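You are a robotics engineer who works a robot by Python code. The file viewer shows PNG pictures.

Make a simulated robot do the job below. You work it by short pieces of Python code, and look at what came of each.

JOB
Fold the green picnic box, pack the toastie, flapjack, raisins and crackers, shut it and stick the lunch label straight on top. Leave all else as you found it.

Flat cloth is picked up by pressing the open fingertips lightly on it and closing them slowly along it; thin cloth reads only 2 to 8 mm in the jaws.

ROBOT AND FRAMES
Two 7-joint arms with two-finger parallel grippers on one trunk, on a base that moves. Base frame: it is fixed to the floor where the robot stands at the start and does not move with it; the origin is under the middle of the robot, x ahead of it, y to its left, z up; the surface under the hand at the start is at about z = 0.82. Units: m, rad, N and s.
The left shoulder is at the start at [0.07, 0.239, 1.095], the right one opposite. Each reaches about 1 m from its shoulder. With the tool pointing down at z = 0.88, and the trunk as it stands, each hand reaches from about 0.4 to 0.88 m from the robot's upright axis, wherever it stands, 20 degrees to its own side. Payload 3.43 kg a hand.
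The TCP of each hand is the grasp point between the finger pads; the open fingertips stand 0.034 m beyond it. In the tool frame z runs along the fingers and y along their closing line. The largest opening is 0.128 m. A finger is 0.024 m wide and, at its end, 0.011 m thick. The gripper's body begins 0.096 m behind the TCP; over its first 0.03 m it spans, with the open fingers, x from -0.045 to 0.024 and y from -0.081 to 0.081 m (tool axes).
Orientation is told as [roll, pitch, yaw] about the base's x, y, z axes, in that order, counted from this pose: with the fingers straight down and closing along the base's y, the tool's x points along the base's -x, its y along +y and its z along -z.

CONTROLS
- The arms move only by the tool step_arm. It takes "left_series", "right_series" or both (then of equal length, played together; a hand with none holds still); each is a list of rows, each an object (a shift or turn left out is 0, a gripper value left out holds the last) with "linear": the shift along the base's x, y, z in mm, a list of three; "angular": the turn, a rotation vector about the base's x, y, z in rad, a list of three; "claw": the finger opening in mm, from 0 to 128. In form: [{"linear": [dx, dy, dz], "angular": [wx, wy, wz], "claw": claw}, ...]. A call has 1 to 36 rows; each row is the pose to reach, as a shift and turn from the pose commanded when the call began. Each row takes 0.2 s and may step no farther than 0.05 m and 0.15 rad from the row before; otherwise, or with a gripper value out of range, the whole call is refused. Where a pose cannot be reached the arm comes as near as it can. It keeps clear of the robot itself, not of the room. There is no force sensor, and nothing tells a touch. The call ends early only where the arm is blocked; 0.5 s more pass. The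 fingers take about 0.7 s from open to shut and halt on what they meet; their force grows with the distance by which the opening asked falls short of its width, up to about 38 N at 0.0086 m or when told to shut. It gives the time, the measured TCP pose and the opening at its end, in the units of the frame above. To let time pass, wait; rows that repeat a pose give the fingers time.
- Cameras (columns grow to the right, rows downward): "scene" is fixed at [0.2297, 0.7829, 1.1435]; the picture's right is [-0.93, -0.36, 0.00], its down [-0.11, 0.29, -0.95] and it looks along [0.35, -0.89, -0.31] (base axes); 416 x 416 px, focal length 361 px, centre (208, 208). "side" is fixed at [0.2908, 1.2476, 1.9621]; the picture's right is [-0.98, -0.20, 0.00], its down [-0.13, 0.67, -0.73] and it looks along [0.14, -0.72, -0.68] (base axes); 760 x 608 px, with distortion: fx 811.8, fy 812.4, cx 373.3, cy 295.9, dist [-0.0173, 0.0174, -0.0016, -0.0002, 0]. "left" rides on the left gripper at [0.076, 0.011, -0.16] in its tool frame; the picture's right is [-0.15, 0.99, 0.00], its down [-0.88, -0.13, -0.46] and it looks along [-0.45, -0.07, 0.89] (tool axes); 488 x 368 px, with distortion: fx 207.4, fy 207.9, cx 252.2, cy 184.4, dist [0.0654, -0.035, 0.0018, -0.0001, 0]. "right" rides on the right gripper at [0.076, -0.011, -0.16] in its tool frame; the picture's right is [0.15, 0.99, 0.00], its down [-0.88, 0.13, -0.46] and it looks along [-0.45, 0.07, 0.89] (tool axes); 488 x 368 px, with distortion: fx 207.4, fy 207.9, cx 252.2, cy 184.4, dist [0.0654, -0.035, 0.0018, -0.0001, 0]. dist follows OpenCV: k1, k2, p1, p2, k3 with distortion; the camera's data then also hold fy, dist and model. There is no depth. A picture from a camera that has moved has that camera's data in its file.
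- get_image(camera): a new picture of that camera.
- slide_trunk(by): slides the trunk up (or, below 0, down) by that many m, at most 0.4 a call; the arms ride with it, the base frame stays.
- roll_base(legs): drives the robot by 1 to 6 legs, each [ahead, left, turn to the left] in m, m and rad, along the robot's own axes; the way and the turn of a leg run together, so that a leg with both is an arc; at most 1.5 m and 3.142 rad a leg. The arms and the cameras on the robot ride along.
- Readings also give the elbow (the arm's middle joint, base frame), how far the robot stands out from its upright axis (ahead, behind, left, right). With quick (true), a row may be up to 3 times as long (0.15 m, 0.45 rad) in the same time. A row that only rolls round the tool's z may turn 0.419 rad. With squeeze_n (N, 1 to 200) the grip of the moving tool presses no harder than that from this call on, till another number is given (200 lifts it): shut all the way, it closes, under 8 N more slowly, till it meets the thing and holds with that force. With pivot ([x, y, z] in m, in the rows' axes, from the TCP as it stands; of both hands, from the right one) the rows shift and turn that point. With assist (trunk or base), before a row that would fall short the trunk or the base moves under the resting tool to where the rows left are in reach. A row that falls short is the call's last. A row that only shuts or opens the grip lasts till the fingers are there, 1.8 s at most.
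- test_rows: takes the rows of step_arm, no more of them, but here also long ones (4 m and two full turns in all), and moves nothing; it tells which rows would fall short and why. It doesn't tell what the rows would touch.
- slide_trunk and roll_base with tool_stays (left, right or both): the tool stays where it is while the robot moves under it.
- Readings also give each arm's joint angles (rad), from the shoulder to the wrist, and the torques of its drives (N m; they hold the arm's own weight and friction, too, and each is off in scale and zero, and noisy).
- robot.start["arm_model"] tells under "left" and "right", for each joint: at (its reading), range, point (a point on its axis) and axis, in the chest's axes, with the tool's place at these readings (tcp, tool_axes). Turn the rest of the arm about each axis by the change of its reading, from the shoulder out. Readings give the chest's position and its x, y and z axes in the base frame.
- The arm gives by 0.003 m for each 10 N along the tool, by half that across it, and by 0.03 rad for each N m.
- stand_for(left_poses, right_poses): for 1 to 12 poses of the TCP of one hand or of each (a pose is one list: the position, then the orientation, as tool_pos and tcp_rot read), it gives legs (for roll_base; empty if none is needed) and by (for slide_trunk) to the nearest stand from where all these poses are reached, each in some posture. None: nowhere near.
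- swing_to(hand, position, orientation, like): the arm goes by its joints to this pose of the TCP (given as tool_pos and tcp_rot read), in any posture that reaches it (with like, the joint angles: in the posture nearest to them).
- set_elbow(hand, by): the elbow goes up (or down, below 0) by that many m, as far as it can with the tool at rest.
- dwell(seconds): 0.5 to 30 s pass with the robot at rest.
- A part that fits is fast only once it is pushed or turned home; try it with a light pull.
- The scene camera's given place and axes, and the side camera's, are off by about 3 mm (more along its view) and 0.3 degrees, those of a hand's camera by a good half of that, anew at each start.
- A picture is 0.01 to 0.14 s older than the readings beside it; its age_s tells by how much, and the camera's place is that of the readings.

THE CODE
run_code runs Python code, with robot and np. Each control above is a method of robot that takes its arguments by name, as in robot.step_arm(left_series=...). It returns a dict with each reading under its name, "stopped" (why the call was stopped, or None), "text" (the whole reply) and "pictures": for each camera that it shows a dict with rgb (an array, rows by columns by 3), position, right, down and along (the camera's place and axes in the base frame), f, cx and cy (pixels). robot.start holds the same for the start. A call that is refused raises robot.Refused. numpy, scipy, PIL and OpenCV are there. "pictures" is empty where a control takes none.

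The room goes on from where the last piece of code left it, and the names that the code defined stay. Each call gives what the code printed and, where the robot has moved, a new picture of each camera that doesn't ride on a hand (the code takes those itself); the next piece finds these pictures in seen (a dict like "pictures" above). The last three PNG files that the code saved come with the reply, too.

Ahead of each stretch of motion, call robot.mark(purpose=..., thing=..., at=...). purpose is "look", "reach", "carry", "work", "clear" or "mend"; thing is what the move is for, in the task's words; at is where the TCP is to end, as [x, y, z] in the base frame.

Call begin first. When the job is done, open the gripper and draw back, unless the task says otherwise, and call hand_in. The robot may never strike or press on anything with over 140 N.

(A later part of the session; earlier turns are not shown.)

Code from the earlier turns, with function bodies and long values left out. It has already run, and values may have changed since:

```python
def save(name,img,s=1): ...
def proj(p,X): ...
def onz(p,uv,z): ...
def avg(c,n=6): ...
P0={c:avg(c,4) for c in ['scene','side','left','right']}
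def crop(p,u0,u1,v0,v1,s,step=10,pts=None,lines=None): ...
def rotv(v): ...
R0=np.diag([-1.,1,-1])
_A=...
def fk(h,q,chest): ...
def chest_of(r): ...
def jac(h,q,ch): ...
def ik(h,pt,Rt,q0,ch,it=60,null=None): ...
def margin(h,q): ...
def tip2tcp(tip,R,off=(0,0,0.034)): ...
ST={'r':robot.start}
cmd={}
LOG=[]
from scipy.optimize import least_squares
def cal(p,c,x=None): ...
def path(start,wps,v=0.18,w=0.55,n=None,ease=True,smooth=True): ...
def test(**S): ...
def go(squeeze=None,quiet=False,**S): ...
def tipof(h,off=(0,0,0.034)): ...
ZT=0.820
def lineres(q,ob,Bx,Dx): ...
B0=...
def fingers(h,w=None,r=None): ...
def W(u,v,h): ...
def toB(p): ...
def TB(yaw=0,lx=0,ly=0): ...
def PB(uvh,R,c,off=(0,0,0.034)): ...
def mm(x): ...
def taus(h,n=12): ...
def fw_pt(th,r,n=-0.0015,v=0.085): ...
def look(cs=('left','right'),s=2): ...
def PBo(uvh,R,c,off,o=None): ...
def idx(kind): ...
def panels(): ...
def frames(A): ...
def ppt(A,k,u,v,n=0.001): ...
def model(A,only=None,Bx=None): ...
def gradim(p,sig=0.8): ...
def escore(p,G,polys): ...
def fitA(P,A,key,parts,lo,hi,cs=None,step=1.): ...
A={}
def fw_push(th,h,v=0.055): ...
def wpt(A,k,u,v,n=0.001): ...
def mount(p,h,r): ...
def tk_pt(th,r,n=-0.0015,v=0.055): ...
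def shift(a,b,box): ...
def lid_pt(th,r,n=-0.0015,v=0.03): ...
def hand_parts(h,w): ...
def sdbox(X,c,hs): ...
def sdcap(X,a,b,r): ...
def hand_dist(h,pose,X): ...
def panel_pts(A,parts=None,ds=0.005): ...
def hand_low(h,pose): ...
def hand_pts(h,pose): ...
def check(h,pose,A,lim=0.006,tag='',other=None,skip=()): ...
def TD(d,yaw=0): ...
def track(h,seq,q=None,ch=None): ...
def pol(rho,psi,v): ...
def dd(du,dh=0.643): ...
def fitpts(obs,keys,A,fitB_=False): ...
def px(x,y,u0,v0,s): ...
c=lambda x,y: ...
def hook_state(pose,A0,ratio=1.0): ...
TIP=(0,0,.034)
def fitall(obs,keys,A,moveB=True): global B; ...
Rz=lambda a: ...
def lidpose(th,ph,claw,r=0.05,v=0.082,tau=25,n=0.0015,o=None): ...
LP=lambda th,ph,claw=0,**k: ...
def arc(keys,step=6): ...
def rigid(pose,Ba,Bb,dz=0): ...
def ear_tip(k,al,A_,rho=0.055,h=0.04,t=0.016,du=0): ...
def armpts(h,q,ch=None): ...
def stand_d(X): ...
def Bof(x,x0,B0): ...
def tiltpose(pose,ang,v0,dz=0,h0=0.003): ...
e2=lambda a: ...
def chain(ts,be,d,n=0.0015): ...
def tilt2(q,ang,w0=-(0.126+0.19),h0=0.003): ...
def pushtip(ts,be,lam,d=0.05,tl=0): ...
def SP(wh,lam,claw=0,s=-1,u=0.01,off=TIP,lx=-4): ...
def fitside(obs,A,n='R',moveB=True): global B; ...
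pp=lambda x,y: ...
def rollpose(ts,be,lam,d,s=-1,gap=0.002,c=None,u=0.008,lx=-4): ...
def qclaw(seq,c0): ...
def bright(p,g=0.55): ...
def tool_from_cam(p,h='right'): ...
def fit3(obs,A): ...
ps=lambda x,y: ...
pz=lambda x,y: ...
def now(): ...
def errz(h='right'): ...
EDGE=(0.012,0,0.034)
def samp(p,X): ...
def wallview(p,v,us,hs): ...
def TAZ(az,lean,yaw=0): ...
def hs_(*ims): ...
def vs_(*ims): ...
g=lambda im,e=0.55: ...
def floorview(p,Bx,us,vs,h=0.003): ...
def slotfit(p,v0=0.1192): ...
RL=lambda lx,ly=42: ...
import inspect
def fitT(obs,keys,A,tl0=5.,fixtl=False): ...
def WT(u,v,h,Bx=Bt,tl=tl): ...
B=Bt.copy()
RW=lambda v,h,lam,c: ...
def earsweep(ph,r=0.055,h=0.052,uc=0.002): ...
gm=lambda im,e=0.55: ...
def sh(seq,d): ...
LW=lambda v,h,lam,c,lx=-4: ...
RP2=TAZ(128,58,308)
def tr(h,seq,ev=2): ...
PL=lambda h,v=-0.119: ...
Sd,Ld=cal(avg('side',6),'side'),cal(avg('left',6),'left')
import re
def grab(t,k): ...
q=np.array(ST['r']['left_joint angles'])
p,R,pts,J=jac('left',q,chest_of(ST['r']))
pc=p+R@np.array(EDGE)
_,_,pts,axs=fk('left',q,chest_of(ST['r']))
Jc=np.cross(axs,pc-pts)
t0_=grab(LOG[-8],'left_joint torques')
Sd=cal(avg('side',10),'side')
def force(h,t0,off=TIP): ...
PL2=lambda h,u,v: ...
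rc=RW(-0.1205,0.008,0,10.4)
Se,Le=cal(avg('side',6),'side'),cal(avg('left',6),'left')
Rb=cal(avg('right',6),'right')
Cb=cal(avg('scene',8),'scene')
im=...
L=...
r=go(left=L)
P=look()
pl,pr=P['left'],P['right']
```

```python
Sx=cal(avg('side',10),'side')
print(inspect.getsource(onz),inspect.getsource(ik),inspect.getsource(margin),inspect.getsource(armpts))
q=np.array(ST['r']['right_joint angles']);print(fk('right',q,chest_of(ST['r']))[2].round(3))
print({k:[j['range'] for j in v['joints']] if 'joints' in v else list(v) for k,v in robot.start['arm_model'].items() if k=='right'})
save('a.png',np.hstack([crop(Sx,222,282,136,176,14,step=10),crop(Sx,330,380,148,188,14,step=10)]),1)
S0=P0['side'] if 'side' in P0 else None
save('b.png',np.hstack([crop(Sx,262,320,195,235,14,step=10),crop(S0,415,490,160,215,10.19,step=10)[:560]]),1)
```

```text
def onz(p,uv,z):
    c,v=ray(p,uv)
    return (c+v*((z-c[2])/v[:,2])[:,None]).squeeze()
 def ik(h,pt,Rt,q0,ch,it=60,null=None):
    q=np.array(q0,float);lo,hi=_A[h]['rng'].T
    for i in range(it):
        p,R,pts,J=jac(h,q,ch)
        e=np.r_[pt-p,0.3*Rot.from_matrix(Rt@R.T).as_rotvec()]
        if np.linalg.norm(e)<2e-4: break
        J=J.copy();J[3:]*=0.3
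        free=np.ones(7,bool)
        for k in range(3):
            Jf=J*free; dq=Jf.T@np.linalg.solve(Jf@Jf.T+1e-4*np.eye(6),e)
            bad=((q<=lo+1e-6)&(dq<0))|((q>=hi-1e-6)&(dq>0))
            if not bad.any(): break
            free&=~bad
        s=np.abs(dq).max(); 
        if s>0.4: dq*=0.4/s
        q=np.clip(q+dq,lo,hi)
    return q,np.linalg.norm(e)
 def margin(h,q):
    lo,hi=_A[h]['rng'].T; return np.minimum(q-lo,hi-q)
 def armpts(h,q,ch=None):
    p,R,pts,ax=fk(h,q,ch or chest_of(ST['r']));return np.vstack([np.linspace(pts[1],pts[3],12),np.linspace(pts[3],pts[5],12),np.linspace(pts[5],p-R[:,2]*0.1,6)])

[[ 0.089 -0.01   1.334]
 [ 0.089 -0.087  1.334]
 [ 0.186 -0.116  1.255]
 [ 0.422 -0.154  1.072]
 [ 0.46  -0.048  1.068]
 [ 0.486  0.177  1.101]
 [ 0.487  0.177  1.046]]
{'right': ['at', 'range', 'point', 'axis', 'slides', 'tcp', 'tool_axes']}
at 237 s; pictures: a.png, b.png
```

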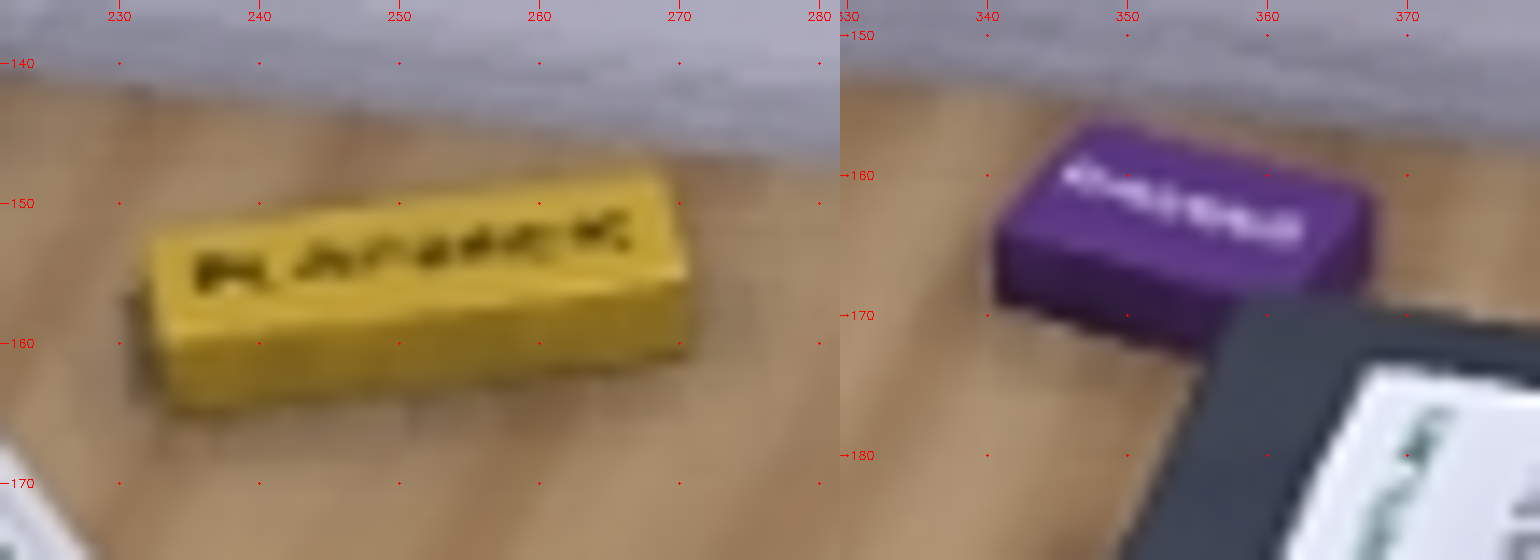

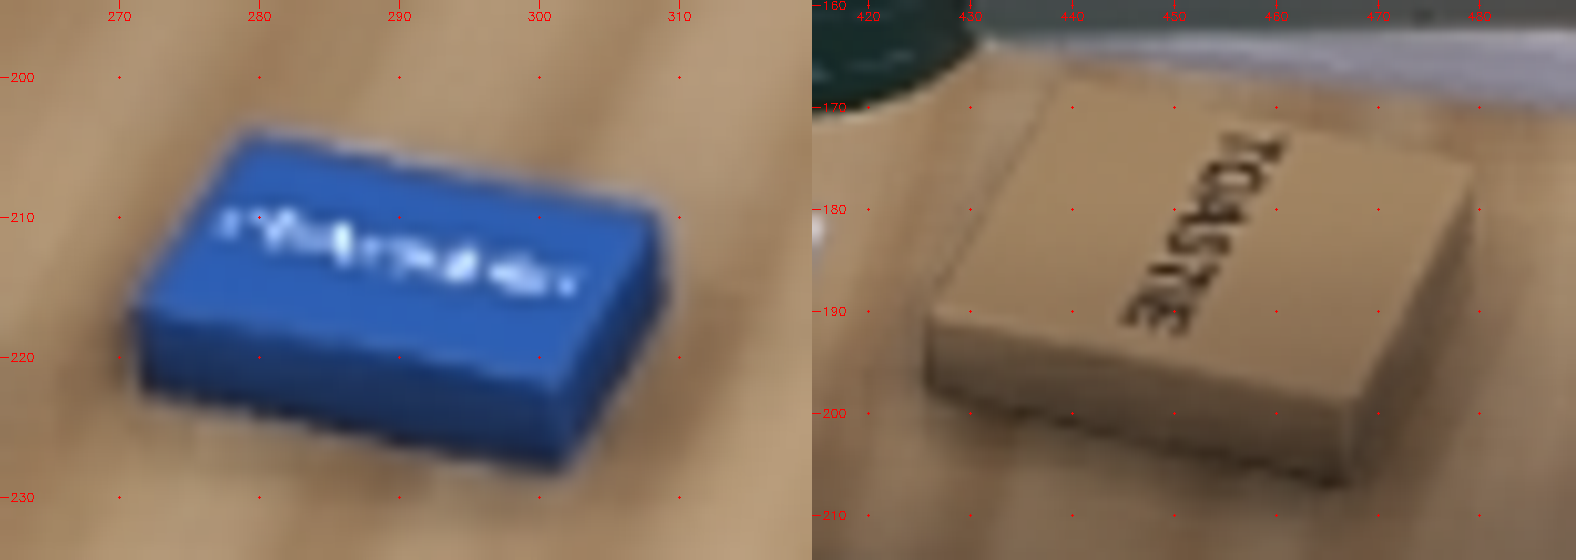

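```python
def icorn(x,sx,sy,top): # x=(cx,cy,yaw,L,W,H)
    return np.r_[x[:2],ZT]+Rz(x[2])@np.array([sx*x[3]/2,sy*x[4]/2,x[5]*top])
def ifit(obs,x0,fix=(),wt=None):
    x0=np.array(x0,float);fr=[i for i in range(6) if i not in fix]
    def f(y):
        x=x0.copy();x[fr]=y
        return np.concatenate([(proj(p,icorn(x,*c))-np.array(uv))*(wt[i] if wt else 1) for i,(p,uv,c) in enumerate(obs)])
    s=least_squares(f,x0[fr],x_scale=1e-3);x=x0.copy();x[fr]=s.x;print(x.round(4).tolist(),'yaw %.1f'%np.degrees(x[2]),s.fun.round(1));return x
def ilines(x): 
    c=[(1,1),(-1,1),(-1,-1),(1,-1),(1,1)]
    return [[icorn(x,*k,1) for k in c],[icorn(x,*k,0) for k in c]]
OBS={'flapjack':[(Sx,(232,152.3),(1,-1,1)),(Sx,(269,147.7),(-1,-1,1)),(Sx,(270.7,155.2),(-1,1,1)),(Sx,(233.3,159.4),(1,1,1)),(Sx,(233.9,165.2),(1,1,0)),(Sx,(270.8,161),(-1,1,0))],
'raisins':[(Sx,(347.3,155.7),(1,-1,1)),(Sx,(367.7,161.3),(-1,-1,1)),(Sx,(340.4,163.7),(1,1,1)),(Sx,(340.8,169),(1,1,0)),(Sx,(368,166.5),(-1,-1,0))],
'crackers':[(Sx,(279,203.5),(1,-1,1)),(Sx,(308.8,209.3),(-1,-1,1)),(Sx,(301,222),(-1,1,1)),(Sx,(270.7,216.2),(1,1,1)),(Sx,(271.5,222.4),(1,1,0)),(Sx,(301.8,228.4),(-1,1,0)),(Sx,(309.4,215.5),(-1,-1,0))]}
S0c=cal(dict(S0),'side') if False else S0
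S0c={**Sx,'rgb':S0['rgb']}
OBS['toastie']=[(S0c,(438.7,167.3),(1,-1,1)),(S0c,(479.4,175.8),(-1,-1,1)),(S0c,(467.2,199.5),(-1,1,1)),(S0c,(425.5,190.5),(1,1,1)),(S0c,(425.7,198.2),(1,1,0)),(S0c,(467,207.3),(-1,1,0))]
IT={}
for k,x0 in (('toastie',(.42,-.365,-.12,.1,.1,.025)),('flapjack',(.93,-.40,.47,.095,.035,.022)),('raisins',(.67,-.42,-.2,.055,.04,.02)),('crackers',(.77,-.178,-.1,.078,.048,.022))):
    print(k,end=' ');IT[k]=ifit(OBS[k],x0)
print(onz(Sx,[(222,141.5),(280,147.3),(330,153.7),(378,158)],ZT))
print(_A['right']['rng'])
```

```text
toastie [0.4234, -0.3667, -0.163, 0.1023, 0.1037, 0.0223] yaw -9.3 [ 0.1  0.  -0.1 -0.   0.3  0.   0.2 -0.  -0.4 -0.  -0.2 -0. ]
flapjack [0.9383, -0.402, 0.4085, 0.0934, 0.0342, 0.0171] yaw 23.4 [ 0.  -0.2 -0.1  0.2 -0.2 -0.1 -0.1  0.1  0.1  0.1  0.3 -0.1]
raisins [0.6758, -0.4161, -0.2372, 0.0569, 0.0385, 0.0158] yaw -13.6 [ 0.1  0.2  0.1 -0.1  0.1 -0.1 -0.1 -0.  -0.1  0. ]
crackers [0.7753, -0.1823, -0.1008, 0.0741, 0.0502, 0.0181] yaw -5.8 [ 0.   0.1  0.1 -0.1  0.1  0.   0.  -0.1 -0.1  0.1 -0.2 -0.1 -0.1  0. ]
[[ 1.041 -0.467  0.82 ]
 [ 0.884 -0.47   0.82 ]
 [ 0.751 -0.466  0.82 ]
 [ 0.626 -0.471  0.82 ]]
[[-1.152  2.967]
 [-0.401  2.566]
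 [-2.566  2.566]
 [ 0.035  2.513]
 [-2.862  2.862]
 [-2.007  2.007]
 [-3.002  3.002]]
at 237 s; pictures: none, as the robot has not moved
```

```python
def PW(tip,R,c,off=TIP): return [tip2tcp(np.array(tip,float),R,off),R,c]
def TW(yaw,az=0,lean=0): return Rz(np.radians(az))@rotv([0,np.radians(lean),0])@Rz(np.radians(yaw-az))@R0
def trw(h,seq,ev=2,q=None,ch=None):
    o=track(h,seq,q,ch)
    for i,((q_,e,el),s) in enumerate(zip(o,seq)):
        if i%ev==0 or i==len(seq)-1: print(i,tip2tcp(s[0],s[1],(0,0,-.034)).round(3),round(s[2],1),q_.round(2),np.round(e,4),el.round(2),np.min(margin(h,q_)).round(2),'ymin %.3f'%armpts(h,q_,ch)[:,1].min())
    return o[-1][0]
Lpk=path(cmd['left'],[PB((-0.035,-0.02,0.112),TAZ(112,44,-42),0),PB((-0.015,0.12,0.125),TAZ(95,25,-62),0),PW((0.47,0.58,0.97),TW(-88,90,10),0)],v=0.2,w=0.65)
Bnow=np.array([0.4775,0.2985,0.047,B[3]]);Bgo=np.array([0.575,0.135,0.0,B[3]])
r0=[cmd['right'][0],cmd['right'][1],7.3]
r1=rigid(r0,Bnow,Bgo,0.001)
Rdr=[r0]+path(r0,[r1],v=0.13)
ro=[r1[0],r1[1],26];ru=[r1[0]+[0,-0.002,0.085],r1[1],26]
x=IT['toastie'];RT_=TW(np.degrees(x[2]))
hovT=PW((x[0],x[1],ZT+0.085),RT_,128)
Rgo=[ro]+path(ro,[ru,PW((0.52,-0.08,0.945),TW(-3),60),PW((0.44,-0.28,0.935),TW(-8),128),hovT],v=0.22)
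trw('left',Lpk,3);trw('right',Rdr+Rgo+[PW((x[0],x[1],ZT+0.004),RT_,128)],3)
test(left=Lpk);test(right=Rdr+Rgo)
```

```text
0 [0.441 0.208 0.928] 0.0 [ 0.37  0.88 -1.1   2.45  0.33 -0.88  0.63] 0.0 [0.21 0.7  1.06] 0.06 ymin 0.295
3 [0.444 0.304 0.934] 0.0 [ 0.65  1.13 -1.17  2.38  1.01 -0.82  0.42] 0.0 [0.23 0.77 1.17] 0.14 ymin 0.385
6 [0.456 0.417 0.945] 0.0 [ 0.88  1.25 -1.22  2.23  1.44 -1.08 -0.13] 0.0001 [0.23 0.79 1.24] 0.28 ymin 0.392
9 [0.466 0.526 0.961] 0.0 [ 0.97  1.34 -1.21  2.11  1.54 -1.26 -0.65] 0.0 [0.2  0.8  1.27] 0.4 ymin 0.392
11 [0.47 0.58 0.97] 0.0 [ 0.99  1.39 -1.2   2.06  1.53 -1.34 -0.89] 0.0 [0.19 0.81 1.28] 0.46 ymin 0.392
0 [0.489 0.178 0.828] 7.3 [ 0.89  0.23 -1.38  1.79  0.92 -1.71  1.4 ] 0.0 [ 0.42 -0.15  1.07] 0.3 ymin -0.152
3 [0.517 0.127 0.828] 7.3 [ 0.9   0.33 -1.35  1.79  0.95 -1.67  1.32] 0.0 [ 0.42 -0.2   1.08] 0.33 ymin -0.196
6 [0.552 0.065 0.829] 7.3 [ 0.92  0.44 -1.32  1.76  0.99 -1.62  1.21] 0.0 [ 0.41 -0.24  1.1 ] 0.38 ymin -0.243
9 [0.581 0.014 0.829] 7.3 [ 0.93  0.52 -1.29  1.71  1.03 -1.58  1.11] 0.0001 [ 0.4  -0.27  1.11] 0.43 ymin -0.275
12 [0.581 0.013 0.893] 26.0 [ 1.01  0.54 -1.25  1.8   1.11 -1.68  1.15] 0.0 [ 0.42 -0.28  1.14] 0.32 ymin -0.282
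15 [ 0.542 -0.044  0.941] 49.3 [ 1.02  0.7  -1.18  2.01  1.2  -1.75  1.22] 0.0 [ 0.39 -0.34  1.16] 0.26 ymin -0.342
18 [ 0.488 -0.145  0.944] 82.9 [ 0.94  0.99 -1.13  2.17  1.24 -1.67  1.17] 0.0 [ 0.31 -0.43  1.19] 0.34 ymin -0.429
21 [ 0.449 -0.248  0.938] 117.3 [ 0.84  1.27 -1.1   2.2   1.27 -1.5   1.01] 0.0 [ 0.21 -0.49  1.24] 0.32 ymin -0.488
24 [ 0.426 -0.35   0.912] 128.0 [ 0.74  1.47 -1.13  2.07  1.31 -1.27  0.78] 0.0 [ 0.15 -0.51  1.29] 0.44 ymin -0.510
26 [ 0.423 -0.367  0.824] 128 [ 0.64  1.39 -1.21  1.92  1.21 -1.1   0.74] 0.0001 [ 0.16 -0.5   1.26] 0.59 ymin -0.503
TEST 12 rows: every row is in reach
TEST 26 rows: every row is in reach
at 237 s; pictures: scene, side
```

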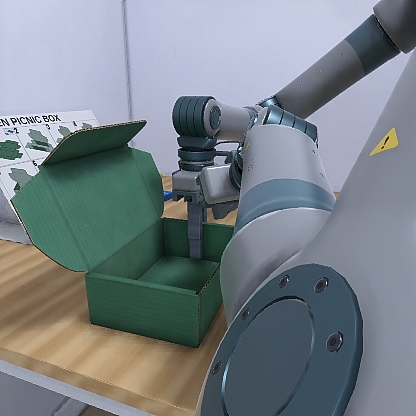

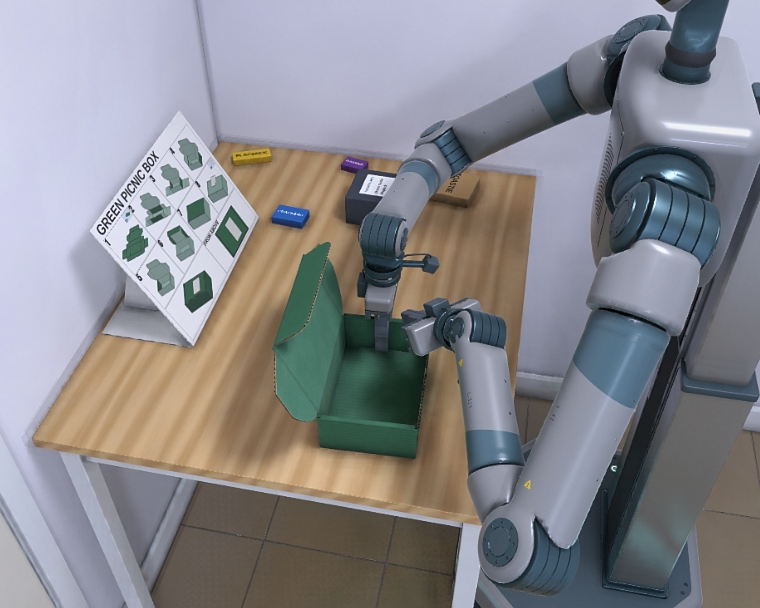

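```python
def nullwalk(h,pose,q,ch,step=0.06,n=60):
    out=[];q,e=ik(h,pose[0],pose[1],q,ch,80)
    if e>1e-3: return out
    out.append(q)
    for sg in (1,-1):
        q_=q.copy();prev=None;o=[]
        for i in range(n):
            J=jac(h,q_,ch)[3];nv=np.linalg.svd(J)[2][-1]
            if prev is None: nv=nv*sg*np.sign(nv[2] or 1)
            elif nv@prev<0: nv=-nv
            prev=nv;qn=q_+step*nv
            if margin(h,qn).min()<0.02: break
            q_,e=ik(h,pose[0],pose[1],qn,ch,30)
            if e>1e-3: break
            o.append(q_)
        out=out+o if sg==1 else o[::-1]+out
    return out
def chest_at(dx=0,dy=0,dz=0,dh=0):
    c=chest_of(ST['r']);return (np.array(c[0])+[dx,dy,dz],Rz(dh)@np.array(c[1]))
def showman(h,pose,q,ch,ev=4):
    o=nullwalk(h,pose,q,ch)
    if not o: print('  unreachable')
    for q_ in o[::ev]+o[-1:]:
        pts=fk(h,q_,ch)[2];print('  ',q_.round(2),'elbow',pts[3].round(3),'margin %.2f'%margin(h,q_).min())
qT=np.array([0.64,1.39,-1.21,1.92,1.21,-1.1,0.74])
for nm,ps in (('hover',PW((0.43,-0.34,0.93),RT_,128)),('grasp',PW((x[0],x[1],ZT+0.004),RT_,128))):
    print(nm);showman('right',ps,qT,chest_at())
print('box');showman('right',r1,np.array([0.93,0.52,-1.29,1.71,1.03,-1.58,1.11]),chest_at())
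```

```text
hover
   [ 2.05  1.41 -2.53  2.09  1.39 -1.12  0.85] elbow [ 0.178 -0.506  1.352] margin 0.04
   [ 1.9   1.43 -2.35  2.09  1.38 -1.16  0.84] elbow [ 0.172 -0.508  1.339] margin 0.22
   [ 1.75  1.45 -2.17  2.09  1.37 -1.19  0.84] elbow [ 0.167 -0.509  1.33 ] margin 0.39
   [ 1.59  1.46 -1.99  2.09  1.36 -1.22  0.83] elbow [ 0.164 -0.509  1.322] margin 0.42
   [ 1.42  1.47 -1.82  2.09  1.35 -1.24  0.83] elbow [ 0.161 -0.51   1.316] margin 0.42
   [ 1.26  1.47 -1.64  2.09  1.35 -1.26  0.82] elbow [ 0.159 -0.51   1.309] margin 0.42
   [ 1.1   1.47 -1.47  2.09  1.34 -1.28  0.82] elbow [ 0.156 -0.51   1.303] margin 0.42
   [ 0.94  1.47 -1.29  2.09  1.34 -1.3   0.81] elbow [ 0.154 -0.51   1.297] margin 0.42
   [ 0.78  1.46 -1.12  2.09  1.33 -1.32  0.81] elbow [ 0.151 -0.509  1.29 ] margin 0.42
   [ 0.62  1.45 -0.94  2.09  1.32 -1.35  0.8 ] elbow [ 0.149 -0.509  1.282] margin 0.42
   [ 0.46  1.43 -0.76  2.09  1.31 -1.38  0.79] elbow [ 0.145 -0.508  1.271] margin 0.42
   [ 0.31  1.4  -0.58  2.09  1.3  -1.43  0.78] elbow [ 0.141 -0.506  1.257] margin 0.42
   [ 0.18  1.35 -0.4   2.09  1.27 -1.49  0.76] elbow [ 0.136 -0.502  1.237] margin 0.42
   [ 0.07  1.27 -0.23  2.09  1.24 -1.59  0.73] elbow [ 0.129 -0.494  1.205] margin 0.42
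   [ 0.02  1.17 -0.09  2.09  1.19 -1.72  0.68] elbow [ 0.124 -0.479  1.164] margin 0.29
   [ 0.01  1.04  0.02  2.09  1.12 -1.86  0.62] elbow [ 0.123 -0.457  1.119] margin 0.15
   [ 0.02  0.95  0.1   2.09  1.06 -1.96  0.56] elbow [ 0.126 -0.436  1.087] margin 0.05
grasp
   [ 1.73  1.31 -2.52  1.92  1.29 -0.82  0.85] elbow [ 0.218 -0.496  1.329] margin 0.05
   [ 1.6   1.35 -2.34  1.92  1.28 -0.88  0.83] elbow [ 0.205 -0.5    1.315] margin 0.23
   [ 1.45  1.37 -2.15  1.92  1.27 -0.93  0.81] elbow [ 0.195 -0.502  1.304] margin 0.41
   [ 1.3   1.39 -1.97  1.92  1.25 -0.97  0.8 ] elbow [ 0.187 -0.503  1.294] margin 0.59
   [ 1.14  1.4  -1.79  1.92  1.24 -1.    0.79] elbow [ 0.18  -0.504  1.285] margin 0.60
   [ 0.99  1.4  -1.62  1.92  1.23 -1.03  0.77] elbow [ 0.173 -0.504  1.276] margin 0.60
   [ 0.83  1.4  -1.44  1.92  1.22 -1.06  0.76] elbow [ 0.167 -0.504  1.268] margin 0.60
   [ 0.68  1.4  -1.26  1.92  1.21 -1.09  0.75] elbow [ 0.161 -0.503  1.259] margin 0.59
   [ 0.52  1.38 -1.08  1.92  1.2  -1.13  0.73] elbow [ 0.155 -0.502  1.249] margin 0.60
   [ 0.37  1.36 -0.9   1.92  1.19 -1.17  0.71] elbow [ 0.148 -0.501  1.237] margin 0.60
   [ 0.23  1.33 -0.72  1.92  1.17 -1.22  0.69] elbow [ 0.139 -0.498  1.222] margin 0.59
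   [ 0.1   1.29 -0.54  1.92  1.14 -1.28  0.66] elbow [ 0.129 -0.493  1.202] margin 0.59
   [-0.01  1.22 -0.36  1.92  1.11 -1.37  0.62] elbow [ 0.117 -0.485  1.175] margin 0.59
   [-0.08  1.12 -0.2   1.92  1.05 -1.48  0.56] elbow [ 0.105 -0.47   1.141] margin 0.53
   [-0.11  1.01 -0.06  1.92  0.99 -1.6   0.49] elbow [ 0.095 -0.448  1.102] margin 0.41
   [-0.11  0.89  0.05  1.92  0.9  -1.72  0.4 ] elbow [ 0.091 -0.42   1.064] margin 0.29
   [-0.09  0.77  0.15  1.92  0.81 -1.83  0.3 ] elbow [ 0.092 -0.388  1.028] margin 0.17
   [-0.06  0.65  0.25  1.92  0.7  -1.93  0.19] elbow [ 0.1   -0.353  0.997] margin 0.07
   [-0.04  0.6   0.29  1.92  0.64 -1.98  0.13] elbow [ 0.105 -0.335  0.984] margin 0.03
box
   [ 1.72  0.25 -2.54  1.71  1.62 -0.63  1.36] elbow [ 0.508 -0.175  1.37 ] margin 0.03
   [ 1.65  0.33 -2.4   1.71  1.53 -0.77  1.37] elbow [ 0.501 -0.207  1.342] margin 0.17
   [ 1.56  0.4  -2.25  1.71  1.45 -0.9   1.35] elbow [ 0.492 -0.233  1.312] margin 0.32
   [ 1.47  0.46 -2.1   1.71  1.38 -1.02  1.33] elbow [ 0.48  -0.254  1.279] margin 0.47
   [ 1.37  0.51 -1.94  1.71  1.31 -1.15  1.3 ] elbow [ 0.467 -0.269  1.246] margin 0.63
   [ 1.26  0.53 -1.78  1.71  1.24 -1.26  1.26] elbow [ 0.453 -0.278  1.212] margin 0.75
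   [ 1.15  0.55 -1.61  1.71  1.18 -1.37  1.21] elbow [ 0.438 -0.282  1.178] margin 0.64
   [ 1.04  0.54 -1.45  1.71  1.1  -1.48  1.16] elbow [ 0.422 -0.281  1.145] margin 0.53
   [ 0.93  0.52 -1.29  1.71  1.03 -1.58  1.11] elbow [ 0.405 -0.274  1.112] margin 0.43
   [ 0.83  0.49 -1.13  1.71  0.94 -1.68  1.04] elbow [ 0.387 -0.263  1.081] margin 0.33
   [ 0.74  0.44 -0.98  1.71  0.85 -1.78  0.96] elbow [ 0.37  -0.246  1.051] margin 0.23
   [ 0.65  0.38 -0.84  1.71  0.75 -1.86  0.88] elbow [ 0.353 -0.225  1.025] margin 0.14
   [ 0.58  0.31 -0.7   1.71  0.63 -1.94  0.78] elbow [ 0.336 -0.199  1.002] margin 0.07
   [ 0.55  0.27 -0.64  1.71  0.57 -1.98  0.72] elbow [ 0.329 -0.184  0.991] margin 0.03
at 237 s; pictures: none, as the robot has not moved
```

```python
def best(h,pose,q,ch,mg=0.15):
    o=[(fk(h,q_,ch)[2][3],q_) for q_ in nullwalk(h,pose,q,ch,0.08,50) if margin(h,q_).min()>mg]
    o=[t for t in o if t[0][2]>0.95 and t[0][2]<ch[0][2]]
    if not o: return 'none'
    e,q_=max(o,key=lambda t:t[0][1]);return 'elbow %s q %s'%(e.round(2),q_.round(2))
def gp(x,yaw,az,lean,h): 
    a=np.degrees(x[2]);return PW((x[0],x[1],ZT+h),TW(a+yaw,a+az,lean),128)
q0_=np.array([0.3,0.8,-0.6,2.0,0.9,-1.5,0.3])
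for dz in (0,0.12):
  for nm,yaw,az,lean in (('a',0,180,20),('a',0,180,35),('b',90,90,20),('b',90,90,35)):
    for h_ in (0.004,0.09): print('toastie dz',dz,nm,lean,h_,best('right',gp(IT['toastie'],yaw,az,lean,h_),q0_,chest_at(0,0,dz)))
for k in ('flapjack','raisins','crackers'):
  for nm,yaw,az,lean in (('a',0,180,20),('a',0,180,35),('b',90,90,0),('b',90,90,20),('b',90,90,35)):
    print(k,nm,lean,best('right',gp(IT[k],yaw,az,lean,0.06),q0_,chest_at(0.16,-0.04,0)),'| here:',best('right',gp(IT[k],yaw,az,lean,0.06),q0_,chest_at()))
```

```text
toastie dz 0 a 20 0.004 elbow [ 0.36 -0.02  1.01] q [ 0.69 -0.23  1.5   2.11 -0.38 -1.83 -1.47]
toastie dz 0 a 20 0.09 elbow [ 0.04 -0.34  0.99] q [-0.21  0.58  0.52  2.25  0.71 -1.85  0.16]
toastie dz 0 a 35 0.004 elbow [ 0.32 -0.01  0.98] q [ 0.57 -0.25  1.58  2.16  0.04 -1.82 -1.43]
toastie dz 0 a 35 0.09 elbow [-0.   -0.26  0.95] q [-0.3   0.36  0.68  2.32  0.64 -1.6  -0.05]
toastie dz 0 b 20 0.004 elbow [ 0.14 -0.43  1.09] q [ 0.08  0.97 -0.38  2.    0.65 -1.83 -0.88]
toastie dz 0 b 20 0.09 elbow [ 0.17 -0.48  1.17] q [ 0.31  1.19 -0.56  2.14  0.91 -1.85 -0.71]
toastie dz 0 b 35 0.004 elbow [ 0.35 -0.43  1.29] q [ 1.47  0.97 -2.37  1.99  0.96 -1.43 -0.12]
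toastie dz 0 b 35 0.09 none
toastie dz 0.12 a 20 0.004 elbow [ 0.32 -0.01  1.1 ] q [ 0.58 -0.25  1.57  1.84 -0.23 -1.54 -1.43]
toastie dz 0.12 a 20 0.09 elbow [ 0.36 -0.02  1.13] q [ 0.68 -0.24  1.56  2.04 -0.35 -1.73 -1.48]
toastie dz 0.12 a 35 0.004 elbow [ 0.2  -0.01  1.05] q [ 0.24 -0.25  1.35  1.86  0.28 -1.45 -1.22]
toastie dz 0.12 a 35 0.09 elbow [ 0.23 -0.01  1.06] q [ 0.33 -0.25  1.37  2.08  0.21 -1.69 -1.19]
toastie dz 0.12 b 20 0.004 elbow [ 0.23 -0.01  1.05] q [ 0.28 -0.23  0.89  1.74 -0.62 -1.49 -2.34]
toastie dz 0.12 b 20 0.09 elbow [ 0.12 -0.4   1.16] q [ 0.01  0.83 -0.26  1.94  0.51 -1.84 -1.02]
toastie dz 0.12 b 35 0.004 elbow [ 0.18 -0.01  1.04] q [ 0.15 -0.23  0.66  1.69 -0.81 -1.38 -2.06]
toastie dz 0.12 b 35 0.09 elbow [ 0.36 -0.41  1.39] q [ 1.41  0.92 -2.39  1.91  0.94 -1.36 -0.09]
flapjack a 20 elbow [ 0.65 -0.17  1.2 ] q [ 1.24  0.03  1.56  0.96 -0.93 -1.37 -1.49] | here: none
flapjack a 35 elbow [ 0.64 -0.17  1.17] q [ 1.17  0.02  1.57  1.12 -0.58 -1.45 -1.68] | here: none
flapjack b 0 elbow [ 0.65 -0.25  1.23] q [ 1.31  0.21  1.58  0.34 -1.44 -1.35 -2.56] | here: none
flapjack b 20 elbow [ 0.66 -0.09  1.2 ] q [ 1.26 -0.15  1.54  0.97 -1.46 -1.05 -2.77] | here: none
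flapjack b 35 elbow [ 0.61 -0.05  1.12] q [ 1.   -0.25  1.11  1.13 -1.22 -1.02 -2.65] | here: none
raisins a 20 elbow [ 0.3  -0.34  0.96] q [ 0.06  0.48  0.39  2.    0.48 -1.84  0.07] | here: elbow [ 0.49 -0.07  1.18] q [ 1.2  -0.11  1.59  1.45 -0.89 -1.33 -1.18]
raisins a 35 elbow [ 0.53 -0.05  1.01] q [ 0.7  -0.25  1.39  2.11 -0.17 -1.75 -1.25] | here: elbow [ 0.47 -0.05  1.13] q [ 1.09 -0.17  1.58  1.63 -0.5  -1.34 -1.33]
raisins b 0 elbow [ 0.35 -0.46  1.08] q [ 0.25  0.9  -0.12  1.74  0.94 -1.84 -1.12] | here: elbow [ 0.5  -0.14  1.21] q [ 1.27  0.03  1.58  1.04 -1.31 -1.43 -2.43]
raisins b 20 elbow [ 0.4  -0.48  1.14] q [ 0.54  1.01 -0.7   1.8   0.84 -1.85 -0.82] | here: elbow [ 0.49 -0.06  1.19] q [ 1.22 -0.13  1.52  1.12 -1.53 -1.2  -2.27]
raisins b 35 elbow [ 0.54 -0.44  1.33] q [ 1.63  0.89 -2.36  1.78  1.2  -1.42 -0.3 ] | here: elbow [ 0.48 -0.03  1.16] q [ 1.12 -0.21  1.39  1.09 -1.69 -1.11 -2.05]
crackers a 20 elbow [ 0.41 -0.29  0.97] q [ 0.34  0.42 -0.27  1.98  0.38 -1.85  0.49] | here: elbow [ 0.4  -0.01  1.05] q [ 0.77 -0.24  0.64  1.38 -0.46 -1.59 -0.46]
crackers a 35 elbow [ 0.35 -0.3   0.96] q [ 0.18  0.44 -0.27  2.11  0.22 -1.58  0.53] | here: elbow [ 0.34 -0.    1.  ] q [ 0.58 -0.24  0.55  1.59 -0.24 -1.41 -0.45]
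crackers b 0 elbow [ 0.5  -0.36  1.08] q [ 0.7   0.63 -0.7   1.69  0.91 -1.85 -0.82] | here: elbow [ 0.49 -0.01  1.19] q [ 1.2  -0.25  1.28  0.91 -1.17 -1.49 -2.09]
crackers b 20 elbow [ 0.63 -0.32  1.33] q [ 1.6   0.53 -2.2   1.64  1.43 -1.29 -0.31] | here: elbow [ 0.46 -0.    1.13] q [ 1.01 -0.25  0.72  0.85 -1.06 -1.57 -1.81]
crackers b 35 elbow [ 0.66 -0.24  1.33] q [ 1.61  0.33 -2.33  1.54  1.48 -1.41 -0.23] | here: elbow [0.45 0.   1.13] q [ 0.99 -0.25  0.55  0.69 -1.19 -1.55 -1.6 ]
at 237 s; pictures: none, as the robot has not moved
```

```python
Bgo=np.array([0.50,0.14,0.0,B[3]])
r1=rigid(r0,Bnow,Bgo,0.0012)
Rdr=[r0]+path(r0,[r1],v=0.13)
ro=[r1[0],r1[1],28]
Rup=[ro]+path(ro,[[r1[0]+[0,0,0.05],r1[1],28],[r1[0]+[0,-0.002,0.085],r1[1],34],PW((0.495,-0.03,0.955),TW(-2,175,6),128)],v=0.2)
qa=track('right',Rdr+Rup)[-1][0];print(qa.round(2))
x=IT['toastie'];ay=np.degrees(x[2]);RT_=TW(ay,180+ay,28)
hovT=PW((x[0]-0.028,x[1]+0.008,ZT+0.075),RT_,128)
o=nullwalk('right',hovT,np.array([-0.1,0.4,0.5,2.25,0.5,-1.7,0]),chest_at(),0.06,40)
for q_ in o[::3]: print(q_.round(2),fk('right',q_,chest_at())[2][3].round(3),margin('right',q_).min().round(2))
def swingsim(h,qa,qb,n=10,ch=None):
    ch=ch or chest_at()
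    for t in np.linspace(0,1,n+1):
        p,R,pts,_=fk(h,qa+(qb-qa)*t,ch);print('  tip',(p+R@TIP).round(3),'cam',(p+R@np.array([0.082,0,-0.172])).round(2),'elbow',pts[3].round(2))
```

```text
[ 0.99  0.72 -1.2   2.25  1.11 -1.79  1.41]
[-1.12  1.28  0.51  2.34  0.58 -0.92  1.01] [ 0.003 -0.501  1.262] 0.03
[-1.01  1.21  0.46  2.34  0.62 -0.98  0.92] [-0.012 -0.493  1.237] 0.14
[-0.91  1.13  0.43  2.34  0.66 -1.04  0.82] [-0.028 -0.48   1.207] 0.18
[-0.82  1.05  0.43  2.34  0.69 -1.11  0.71] [-0.041 -0.464  1.174] 0.18
[-0.75  0.95  0.43  2.34  0.71 -1.19  0.61] [-0.051 -0.444  1.14 ] 0.18
[-0.67  0.86  0.45  2.34  0.72 -1.28  0.51] [-0.057 -0.42   1.105] 0.18
[-0.6   0.76  0.48  2.34  0.72 -1.36  0.4 ] [-0.057 -0.394  1.071] 0.18
[-0.53  0.67  0.52  2.34  0.71 -1.45  0.3 ] [-0.053 -0.365  1.039] 0.18
[-0.47  0.58  0.56  2.34  0.7  -1.54  0.2 ] [-0.044 -0.334  1.009] 0.18
[-0.4   0.49  0.6   2.34  0.68 -1.62  0.1 ] [-0.03  -0.303  0.983] 0.18
[-0.33  0.4   0.65  2.34  0.64 -1.7  -0.  ] [-0.012 -0.272  0.96 ] 0.18
[-0.26  0.32  0.7   2.34  0.6  -1.77 -0.11] [ 0.01  -0.241  0.941] 0.18
[-0.19  0.24  0.76  2.34  0.56 -1.84 -0.21] [ 0.035 -0.211  0.927] 0.16
[-0.12  0.17  0.81  2.34  0.5  -1.9  -0.32] [ 0.062 -0.183  0.916] 0.1
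[-0.05  0.11  0.88  2.34  0.44 -1.96 -0.44] [ 0.091 -0.158  0.91 ] 0.05
at 237 s; pictures: none, as the robot has not moved
```

```python
hovT=PW((x[0]-0.020,x[1]+0.003,ZT+0.062),RT_,128)
qb,_=ik('right',hovT[0],hovT[1],np.array([-0.35,0.46,0.62,2.3,0.66,-1.6,0.08]),chest_at(),80);print(qb.round(2))
swingsim('right',qa,qb)
def held(pose,x,xo):
    """pose that puts the pack held at x (gripped with pose) at xo=(cx,cy,yaw,z of its underside)"""
    Rr_=Rz(xo[2]-x[2]);return [Rr_@(pose[0]-[x[0],x[1],ZT])+[xo[0],xo[1],xo[3]],Rr_@pose[1],pose[2]]
gT=PW((x[0]+0.008,x[1]-0.0013,ZT+0.0085),RT_,128)
for nm,yw in (('roll90',np.pi/2),('roll0',0.)):
    pl_=held(gT,x,(0.505,0.14+0.055,yw,ZT+0.003))
    mid=lambda cx,cy,f,z:held(gT,x,(cx,cy,x[2]+(yw-x[2])*f,z))
    seq=path(hovT,[gT],v=0.1)+path(gT,[mid(0.425,-0.355,0.02,ZT+0.035),mid(0.43,-0.2,0.3,ZT+0.075),mid(0.48,-0.04,0.7,ZT+0.10),mid(0.505,0.17,1,ZT+0.10),mid(0.505,0.195,1,ZT+0.07),pl_],v=0.22)
    print(nm);trw('right',seq,2,qb)
```

```text
[-0.37  0.46  0.59  2.29  0.65 -1.61  0.06]
  tip [ 0.495 -0.03   0.955] cam [ 0.39 -0.03  1.15] elbow [ 0.38 -0.35  1.16]
  tip [ 0.504 -0.005  0.958] cam [ 0.39 -0.03  1.15] elbow [ 0.36 -0.34  1.12]
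  tip [0.514 0.007 0.962] cam [ 0.4  -0.04  1.14] elbow [ 0.34 -0.33  1.09]
  tip [0.525 0.005 0.964] cam [ 0.4  -0.06  1.13] elbow [ 0.31 -0.33  1.05]
  tip [ 0.535 -0.012  0.962] cam [ 0.4  -0.09  1.12] elbow [ 0.27 -0.32  1.02]
  tip [ 0.541 -0.044  0.955] cam [ 0.39 -0.12  1.1 ] elbow [ 0.23 -0.32  1.  ]
  tip [ 0.54  -0.089  0.943] cam [ 0.38 -0.15  1.08] elbow [ 0.18 -0.31  0.98]
  tip [ 0.529 -0.146  0.926] cam [ 0.36 -0.19  1.06] elbow [ 0.13 -0.31  0.97]
  tip [ 0.503 -0.213  0.908] cam [ 0.33 -0.24  1.04] elbow [ 0.08 -0.3   0.96]
  tip [ 0.462 -0.287  0.891] cam [ 0.29 -0.29  1.03] elbow [ 0.03 -0.3   0.97]
  tip [ 0.403 -0.364  0.882] cam [ 0.24 -0.34  1.03] elbow [-0.02 -0.29  0.97]
roll90
0 [ 0.407 -0.364  0.875] 128.0 [-0.37  0.46  0.58  2.27  0.64 -1.59  0.05] 0.0001 [-0.02 -0.29  0.97] 0.24 ymin -0.354
2 [ 0.421 -0.366  0.849] 128.0 [-0.35  0.44  0.53  2.2   0.6  -1.53  0.02] 0.0 [-0.01 -0.28  0.97] 0.32 ymin -0.356
4 [ 0.431 -0.368  0.828] 128.0 [-0.33  0.43  0.5   2.14  0.57 -1.48  0.  ] 0.0001 [-0.01 -0.28  0.96] 0.37 ymin -0.358
6 [ 0.434 -0.34   0.874] 128.0 [-0.31  0.48  0.5   2.25  0.65 -1.59  0.01] 0.0 [ 0.   -0.3   0.97] 0.26 ymin -0.337
8 [ 0.436 -0.266  0.893] 128.0 [-0.29  0.5   0.39  2.36  0.7  -1.65 -0.03] 0.0 [ 0.01 -0.3   0.97] 0.15 ymin -0.304
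10 [ 0.438 -0.192  0.905] 128.0 [-0.22  0.52  0.24  2.44  0.73 -1.7  -0.06] 0.0 [ 0.04 -0.3   0.97] 0.08 ymin -0.305
12 [ 0.449 -0.14   0.916] 128.0 [-0.11  0.54  0.1   2.44  0.79 -1.75 -0.13] 0.0 [ 0.08 -0.31  0.97] 0.08 ymin -0.310
14 [ 0.467 -0.094  0.924] 128.0 [ 0.03  0.55 -0.03  2.39  0.87 -1.78 -0.22] 0.0 [ 0.13 -0.31  0.97] 0.12 ymin -0.309
16 [ 0.483 -0.039  0.928] 128.0 [ 0.17  0.51 -0.18  2.32  0.91 -1.81 -0.31] 0.0 [ 0.18 -0.29  0.97] 0.19 ymin -0.291
18 [0.495 0.042 0.928] 128.0 [ 0.31  0.4  -0.37  2.23  0.9  -1.85 -0.39] 0.0 [ 0.24 -0.24  0.96] 0.16 ymin -0.245
20 [0.505 0.137 0.928] 128.0 [ 0.44  0.26 -0.55  2.09  0.88 -1.86 -0.48] 0.0 [ 0.29 -0.18  0.97] 0.15 ymin -0.180
22 [0.505 0.203 0.897] 128.0 [ 0.47  0.16 -0.67  1.95  0.82 -1.78 -0.57] 0.0 [ 0.3  -0.14  0.97] 0.23 ymin -0.137
24 [0.505 0.203 0.831] 128.0 [ 0.4   0.18 -0.7   1.84  0.76 -1.64 -0.67] 0.0 [ 0.28 -0.14  0.95] 0.37 ymin -0.145
roll0
0 [ 0.407 -0.364  0.875] 128.0 [-0.37  0.46  0.58  2.27  0.64 -1.59  0.05] 0.0001 [-0.02 -0.29  0.97] 0.24 ymin -0.354
2 [ 0.421 -0.366  0.849] 128.0 [-0.35  0.44  0.53  2.2   0.6  -1.53  0.02] 0.0 [-0.01 -0.28  0.97] 0.32 ymin -0.356
4 [ 0.431 -0.368  0.828] 128.0 [-0.33  0.43  0.5   2.14  0.57 -1.48  0.  ] 0.0001 [-0.01 -0.28  0.96] 0.37 ymin -0.358
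6 [ 0.434 -0.34   0.874] 128.0 [-0.29  0.45  0.49  2.27  0.58 -1.62  0.09] 0.0 [ 0.01 -0.29  0.96] 0.24 ymin -0.330
8 [ 0.436 -0.252  0.895] 128.0 [-0.23  0.38  0.31  2.44  0.44 -1.77  0.21] 0.0 [ 0.03 -0.26  0.94] 0.07 ymin -0.257
10 [ 0.445 -0.165  0.911] 128.0 [-0.11  0.35  0.03  2.51  0.28 -1.9   0.35] 0.0082 [ 0.08 -0.23  0.93] 0.0 ymin -0.235
12 [ 0.475 -0.084  0.926] 128.0 [ 0.1   0.4  -0.34  2.51  0.21 -2.01  0.62] 0.0 [ 0.16 -0.24  0.94] 0.0 ymin -0.244
14 [0.495 0.    0.928] 128.0 [ 0.45  0.5  -0.87  2.43  0.3  -2.01  1.1 ] 0.0002 [ 0.28 -0.27  0.99] 0.0 ymin -0.271
16 [0.508 0.091 0.928] 128.0 [ 0.71  0.37 -1.2   2.3   0.38 -2.01  1.38] 0.0 [ 0.37 -0.22  1.03] 0.0 ymin -0.216
18 [0.513 0.17  0.928] 128.0 [ 0.81  0.21 -1.31  2.16  0.4  -2.    1.48] 0.0 [ 0.4  -0.15  1.05] 0.0 ymin -0.146
20 [0.513 0.195 0.855] 128.0 [ 0.74  0.19 -1.41  2.    0.29 -1.84  1.48] 0.0 [ 0.38 -0.14  1.02] 0.17 ymin -0.136
21 [0.513 0.195 0.831] 128.0 [ 0.72  0.19 -1.43  1.96  0.26 -1.79  1.48] 0.0 [ 0.37 -0.14  1.02] 0.22 ymin -0.139
at 237 s; pictures: none, as the robot has not moved
```

```python
yw=np.pi/2
mid=lambda cx,cy,f,z:held(gT,x,(cx,cy,x[2]+(yw-x[2])*f,z))
pl_=held(gT,x,(0.505,0.14+0.055,yw,ZT+0.003))
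for lean in (22,):
    RT_=TW(ay,180+ay,lean);gT=PW((x[0]+0.006,x[1]-0.001,ZT+0.0075),RT_,128)
    pre=PW((0.425,-0.20,0.925),TW(25,205,lean),128)
    hovT=PW((x[0]-0.012,x[1]+0.003,ZT+0.055),RT_,128)
    qg=np.array([-0.2,0.5,0.35,2.35,0.7,-1.75,0.0])
    o=nullwalk('right',pre,qg,chest_at(),0.06,40)
    for q_ in o[::3]: print(q_.round(2),fk('right',q_,chest_at())[2][3].round(3),margin('right',q_).min().round(2))
    qb=min(o,key=lambda q_:abs(fk('right',q_,chest_at())[2][3][1]+0.325));print('qb',qb.round(2))
    swingsim('right',qa,qb,6)
    pl_=held(gT,x,(0.505,0.14+0.055,yw,ZT+0.003))
    seq=path(pre,[PW((0.415,-0.31,0.90),TW(3,183,lean),128),hovT,gT],v=0.15)+path(gT,[mid(0.42,-0.355,0.03,ZT+0.035),mid(0.42,-0.22,0.42,ZT+0.088),mid(0.48,-0.04,0.9,ZT+0.10),mid(0.505,0.17,1,ZT+0.10),mid(0.505,0.195,1,ZT+0.07),pl_],v=0.22)
    trw('right',seq,2,qb)
```

```text
[ 0.58  1.44 -1.13  2.45  0.82 -1.02  0.71] [ 0.146 -0.508  1.271] 0.06
[ 0.46  1.43 -0.99  2.45  0.83 -1.04  0.69] [ 0.142 -0.507  1.265] 0.06
[ 0.34  1.42 -0.86  2.45  0.84 -1.06  0.67] [ 0.138 -0.506  1.257] 0.06
[ 0.23  1.4  -0.73  2.45  0.85 -1.08  0.64] [ 0.133 -0.505  1.248] 0.06
[ 0.12  1.37 -0.6   2.45  0.86 -1.11  0.61] [ 0.126 -0.503  1.236] 0.06
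[ 0.02  1.34 -0.47  2.45  0.87 -1.15  0.58] [ 0.119 -0.5    1.221] 0.06
[-0.07  1.28 -0.34  2.45  0.88 -1.21  0.53] [ 0.109 -0.494  1.2  ] 0.06
[-0.14  1.21 -0.23  2.45  0.89 -1.28  0.47] [ 0.097 -0.485  1.173] 0.06
[-0.18  1.12 -0.13  2.45  0.9  -1.36  0.4 ] [ 0.086 -0.471  1.141] 0.06
[-0.2   1.02 -0.04  2.45  0.9  -1.46  0.32] [ 0.076 -0.451  1.107] 0.06
[-0.2   0.92  0.03  2.45  0.9  -1.56  0.24] [ 0.069 -0.427  1.073] 0.06
[-0.19  0.81  0.1   2.45  0.89 -1.66  0.16] [ 0.066 -0.399  1.041] 0.06
[-0.17  0.71  0.16  2.45  0.86 -1.76  0.08] [ 0.066 -0.368  1.011] 0.06
[-0.14  0.6   0.22  2.45  0.83 -1.85 -0.01] [ 0.07  -0.335  0.984] 0.06
[-0.11  0.5   0.27  2.45  0.79 -1.95 -0.1 ] [ 0.078 -0.301  0.962] 0.06
qb [-0.13  0.57  0.24  2.45  0.82 -1.89 -0.04]
  tip [ 0.495 -0.03   0.955] cam [ 0.39 -0.03  1.15] elbow [ 0.38 -0.35  1.16]
  tip [ 0.493 -0.009  0.959] cam [ 0.39 -0.04  1.15] elbow [ 0.35 -0.34  1.11]
  tip [ 0.493 -0.009  0.962] cam [ 0.38 -0.07  1.14] elbow [ 0.31 -0.34  1.06]
  tip [ 0.491 -0.03   0.96 ] cam [ 0.37 -0.11  1.13] elbow [ 0.26 -0.33  1.03]
  tip [ 0.483 -0.071  0.952] cam [ 0.35 -0.16  1.11] elbow [ 0.2  -0.33  1.  ]
  tip [ 0.462 -0.129  0.939] cam [ 0.33 -0.21  1.1 ] elbow [ 0.14 -0.33  0.98]
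  tip [ 0.425 -0.2    0.925] cam [ 0.29 -0.26  1.09] elbow [ 0.07 -0.32  0.98]
0 [ 0.424 -0.215  0.923] 128.0 [-0.16  0.57  0.27  2.44  0.82 -1.88 -0.03] 0.0 [ 0.06 -0.32  0.98] 0.07 ymin -0.325
2 [ 0.418 -0.271  0.912] 128.0 [-0.23  0.55  0.4   2.39  0.78 -1.83 -0.  ] 0.0 [ 0.04 -0.32  0.98] 0.12 ymin -0.323
4 [ 0.414 -0.325  0.895] 128.0 [-0.27  0.53  0.5   2.31  0.72 -1.78  0.04] 0.0 [ 0.02 -0.32  0.98] 0.2 ymin -0.325
6 [ 0.412 -0.365  0.868] 128.0 [-0.28  0.49  0.53  2.22  0.63 -1.72  0.07] 0.0 [ 0.01 -0.3   0.97] 0.29 ymin -0.357
8 [ 0.429 -0.368  0.827] 128.0 [-0.27  0.46  0.47  2.11  0.57 -1.62  0.02] 0.0 [ 0.02 -0.29  0.96] 0.39 ymin -0.360
10 [ 0.426 -0.345  0.872] 128.0 [-0.26  0.51  0.49  2.22  0.67 -1.72  0.01] 0.0 [ 0.02 -0.31  0.97] 0.29 ymin -0.343
12 [ 0.426 -0.305  0.895] 128.0 [-0.25  0.56  0.44  2.29  0.77 -1.76 -0.06] 0.0 [ 0.03 -0.33  0.98] 0.22 ymin -0.326
14 [ 0.426 -0.26   0.909] 128.0 [-0.22  0.59  0.37  2.35  0.85 -1.79 -0.13] 0.0 [ 0.04 -0.34  0.99] 0.17 ymin -0.337
16 [ 0.425 -0.214  0.916] 128.0 [-0.17  0.62  0.27  2.38  0.91 -1.81 -0.2 ] 0.0 [ 0.06 -0.34  0.99] 0.13 ymin -0.343
18 [ 0.432 -0.172  0.921] 128.0 [-0.08  0.64  0.14  2.38  0.96 -1.83 -0.28] 0.0 [ 0.09 -0.35  0.99] 0.13 ymin -0.346
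20 [ 0.449 -0.13   0.924] 128.0 [ 0.05  0.64 -0.01  2.34  1.   -1.85 -0.37] 0.0 [ 0.14 -0.34  0.99] 0.15 ymin -0.342
22 [ 0.468 -0.085  0.927] 128.0 [ 0.2   0.6  -0.16  2.28  1.03 -1.89 -0.47] 0.0 [ 0.19 -0.32  0.99] 0.12 ymin -0.325
24 [ 0.482 -0.03   0.927] 128.0 [ 0.32  0.53 -0.31  2.21  1.04 -1.92 -0.57] 0.0 [ 0.24 -0.29  0.99] 0.09 ymin -0.294
26 [0.494 0.051 0.927] 128.0 [ 0.42  0.38 -0.47  2.16  0.95 -1.95 -0.53] 0.0 [ 0.28 -0.23  0.98] 0.06 ymin -0.234
28 [0.504 0.142 0.927] 128.0 [ 0.51  0.22 -0.61  2.05  0.86 -1.95 -0.5 ] 0.0 [ 0.32 -0.16  0.98] 0.05 ymin -0.163
30 [0.505 0.201 0.894] 128.0 [ 0.51  0.14 -0.72  1.93  0.76 -1.86 -0.53] 0.0 [ 0.32 -0.12  0.97] 0.14 ymin -0.124
32 [0.505 0.201 0.83 ] 128.0 [ 0.44  0.16 -0.75  1.83  0.7  -1.72 -0.62] 0.0 [ 0.29 -0.13  0.96] 0.29 ymin -0.133
at 237 s; pictures: none, as the robot has not moved
```

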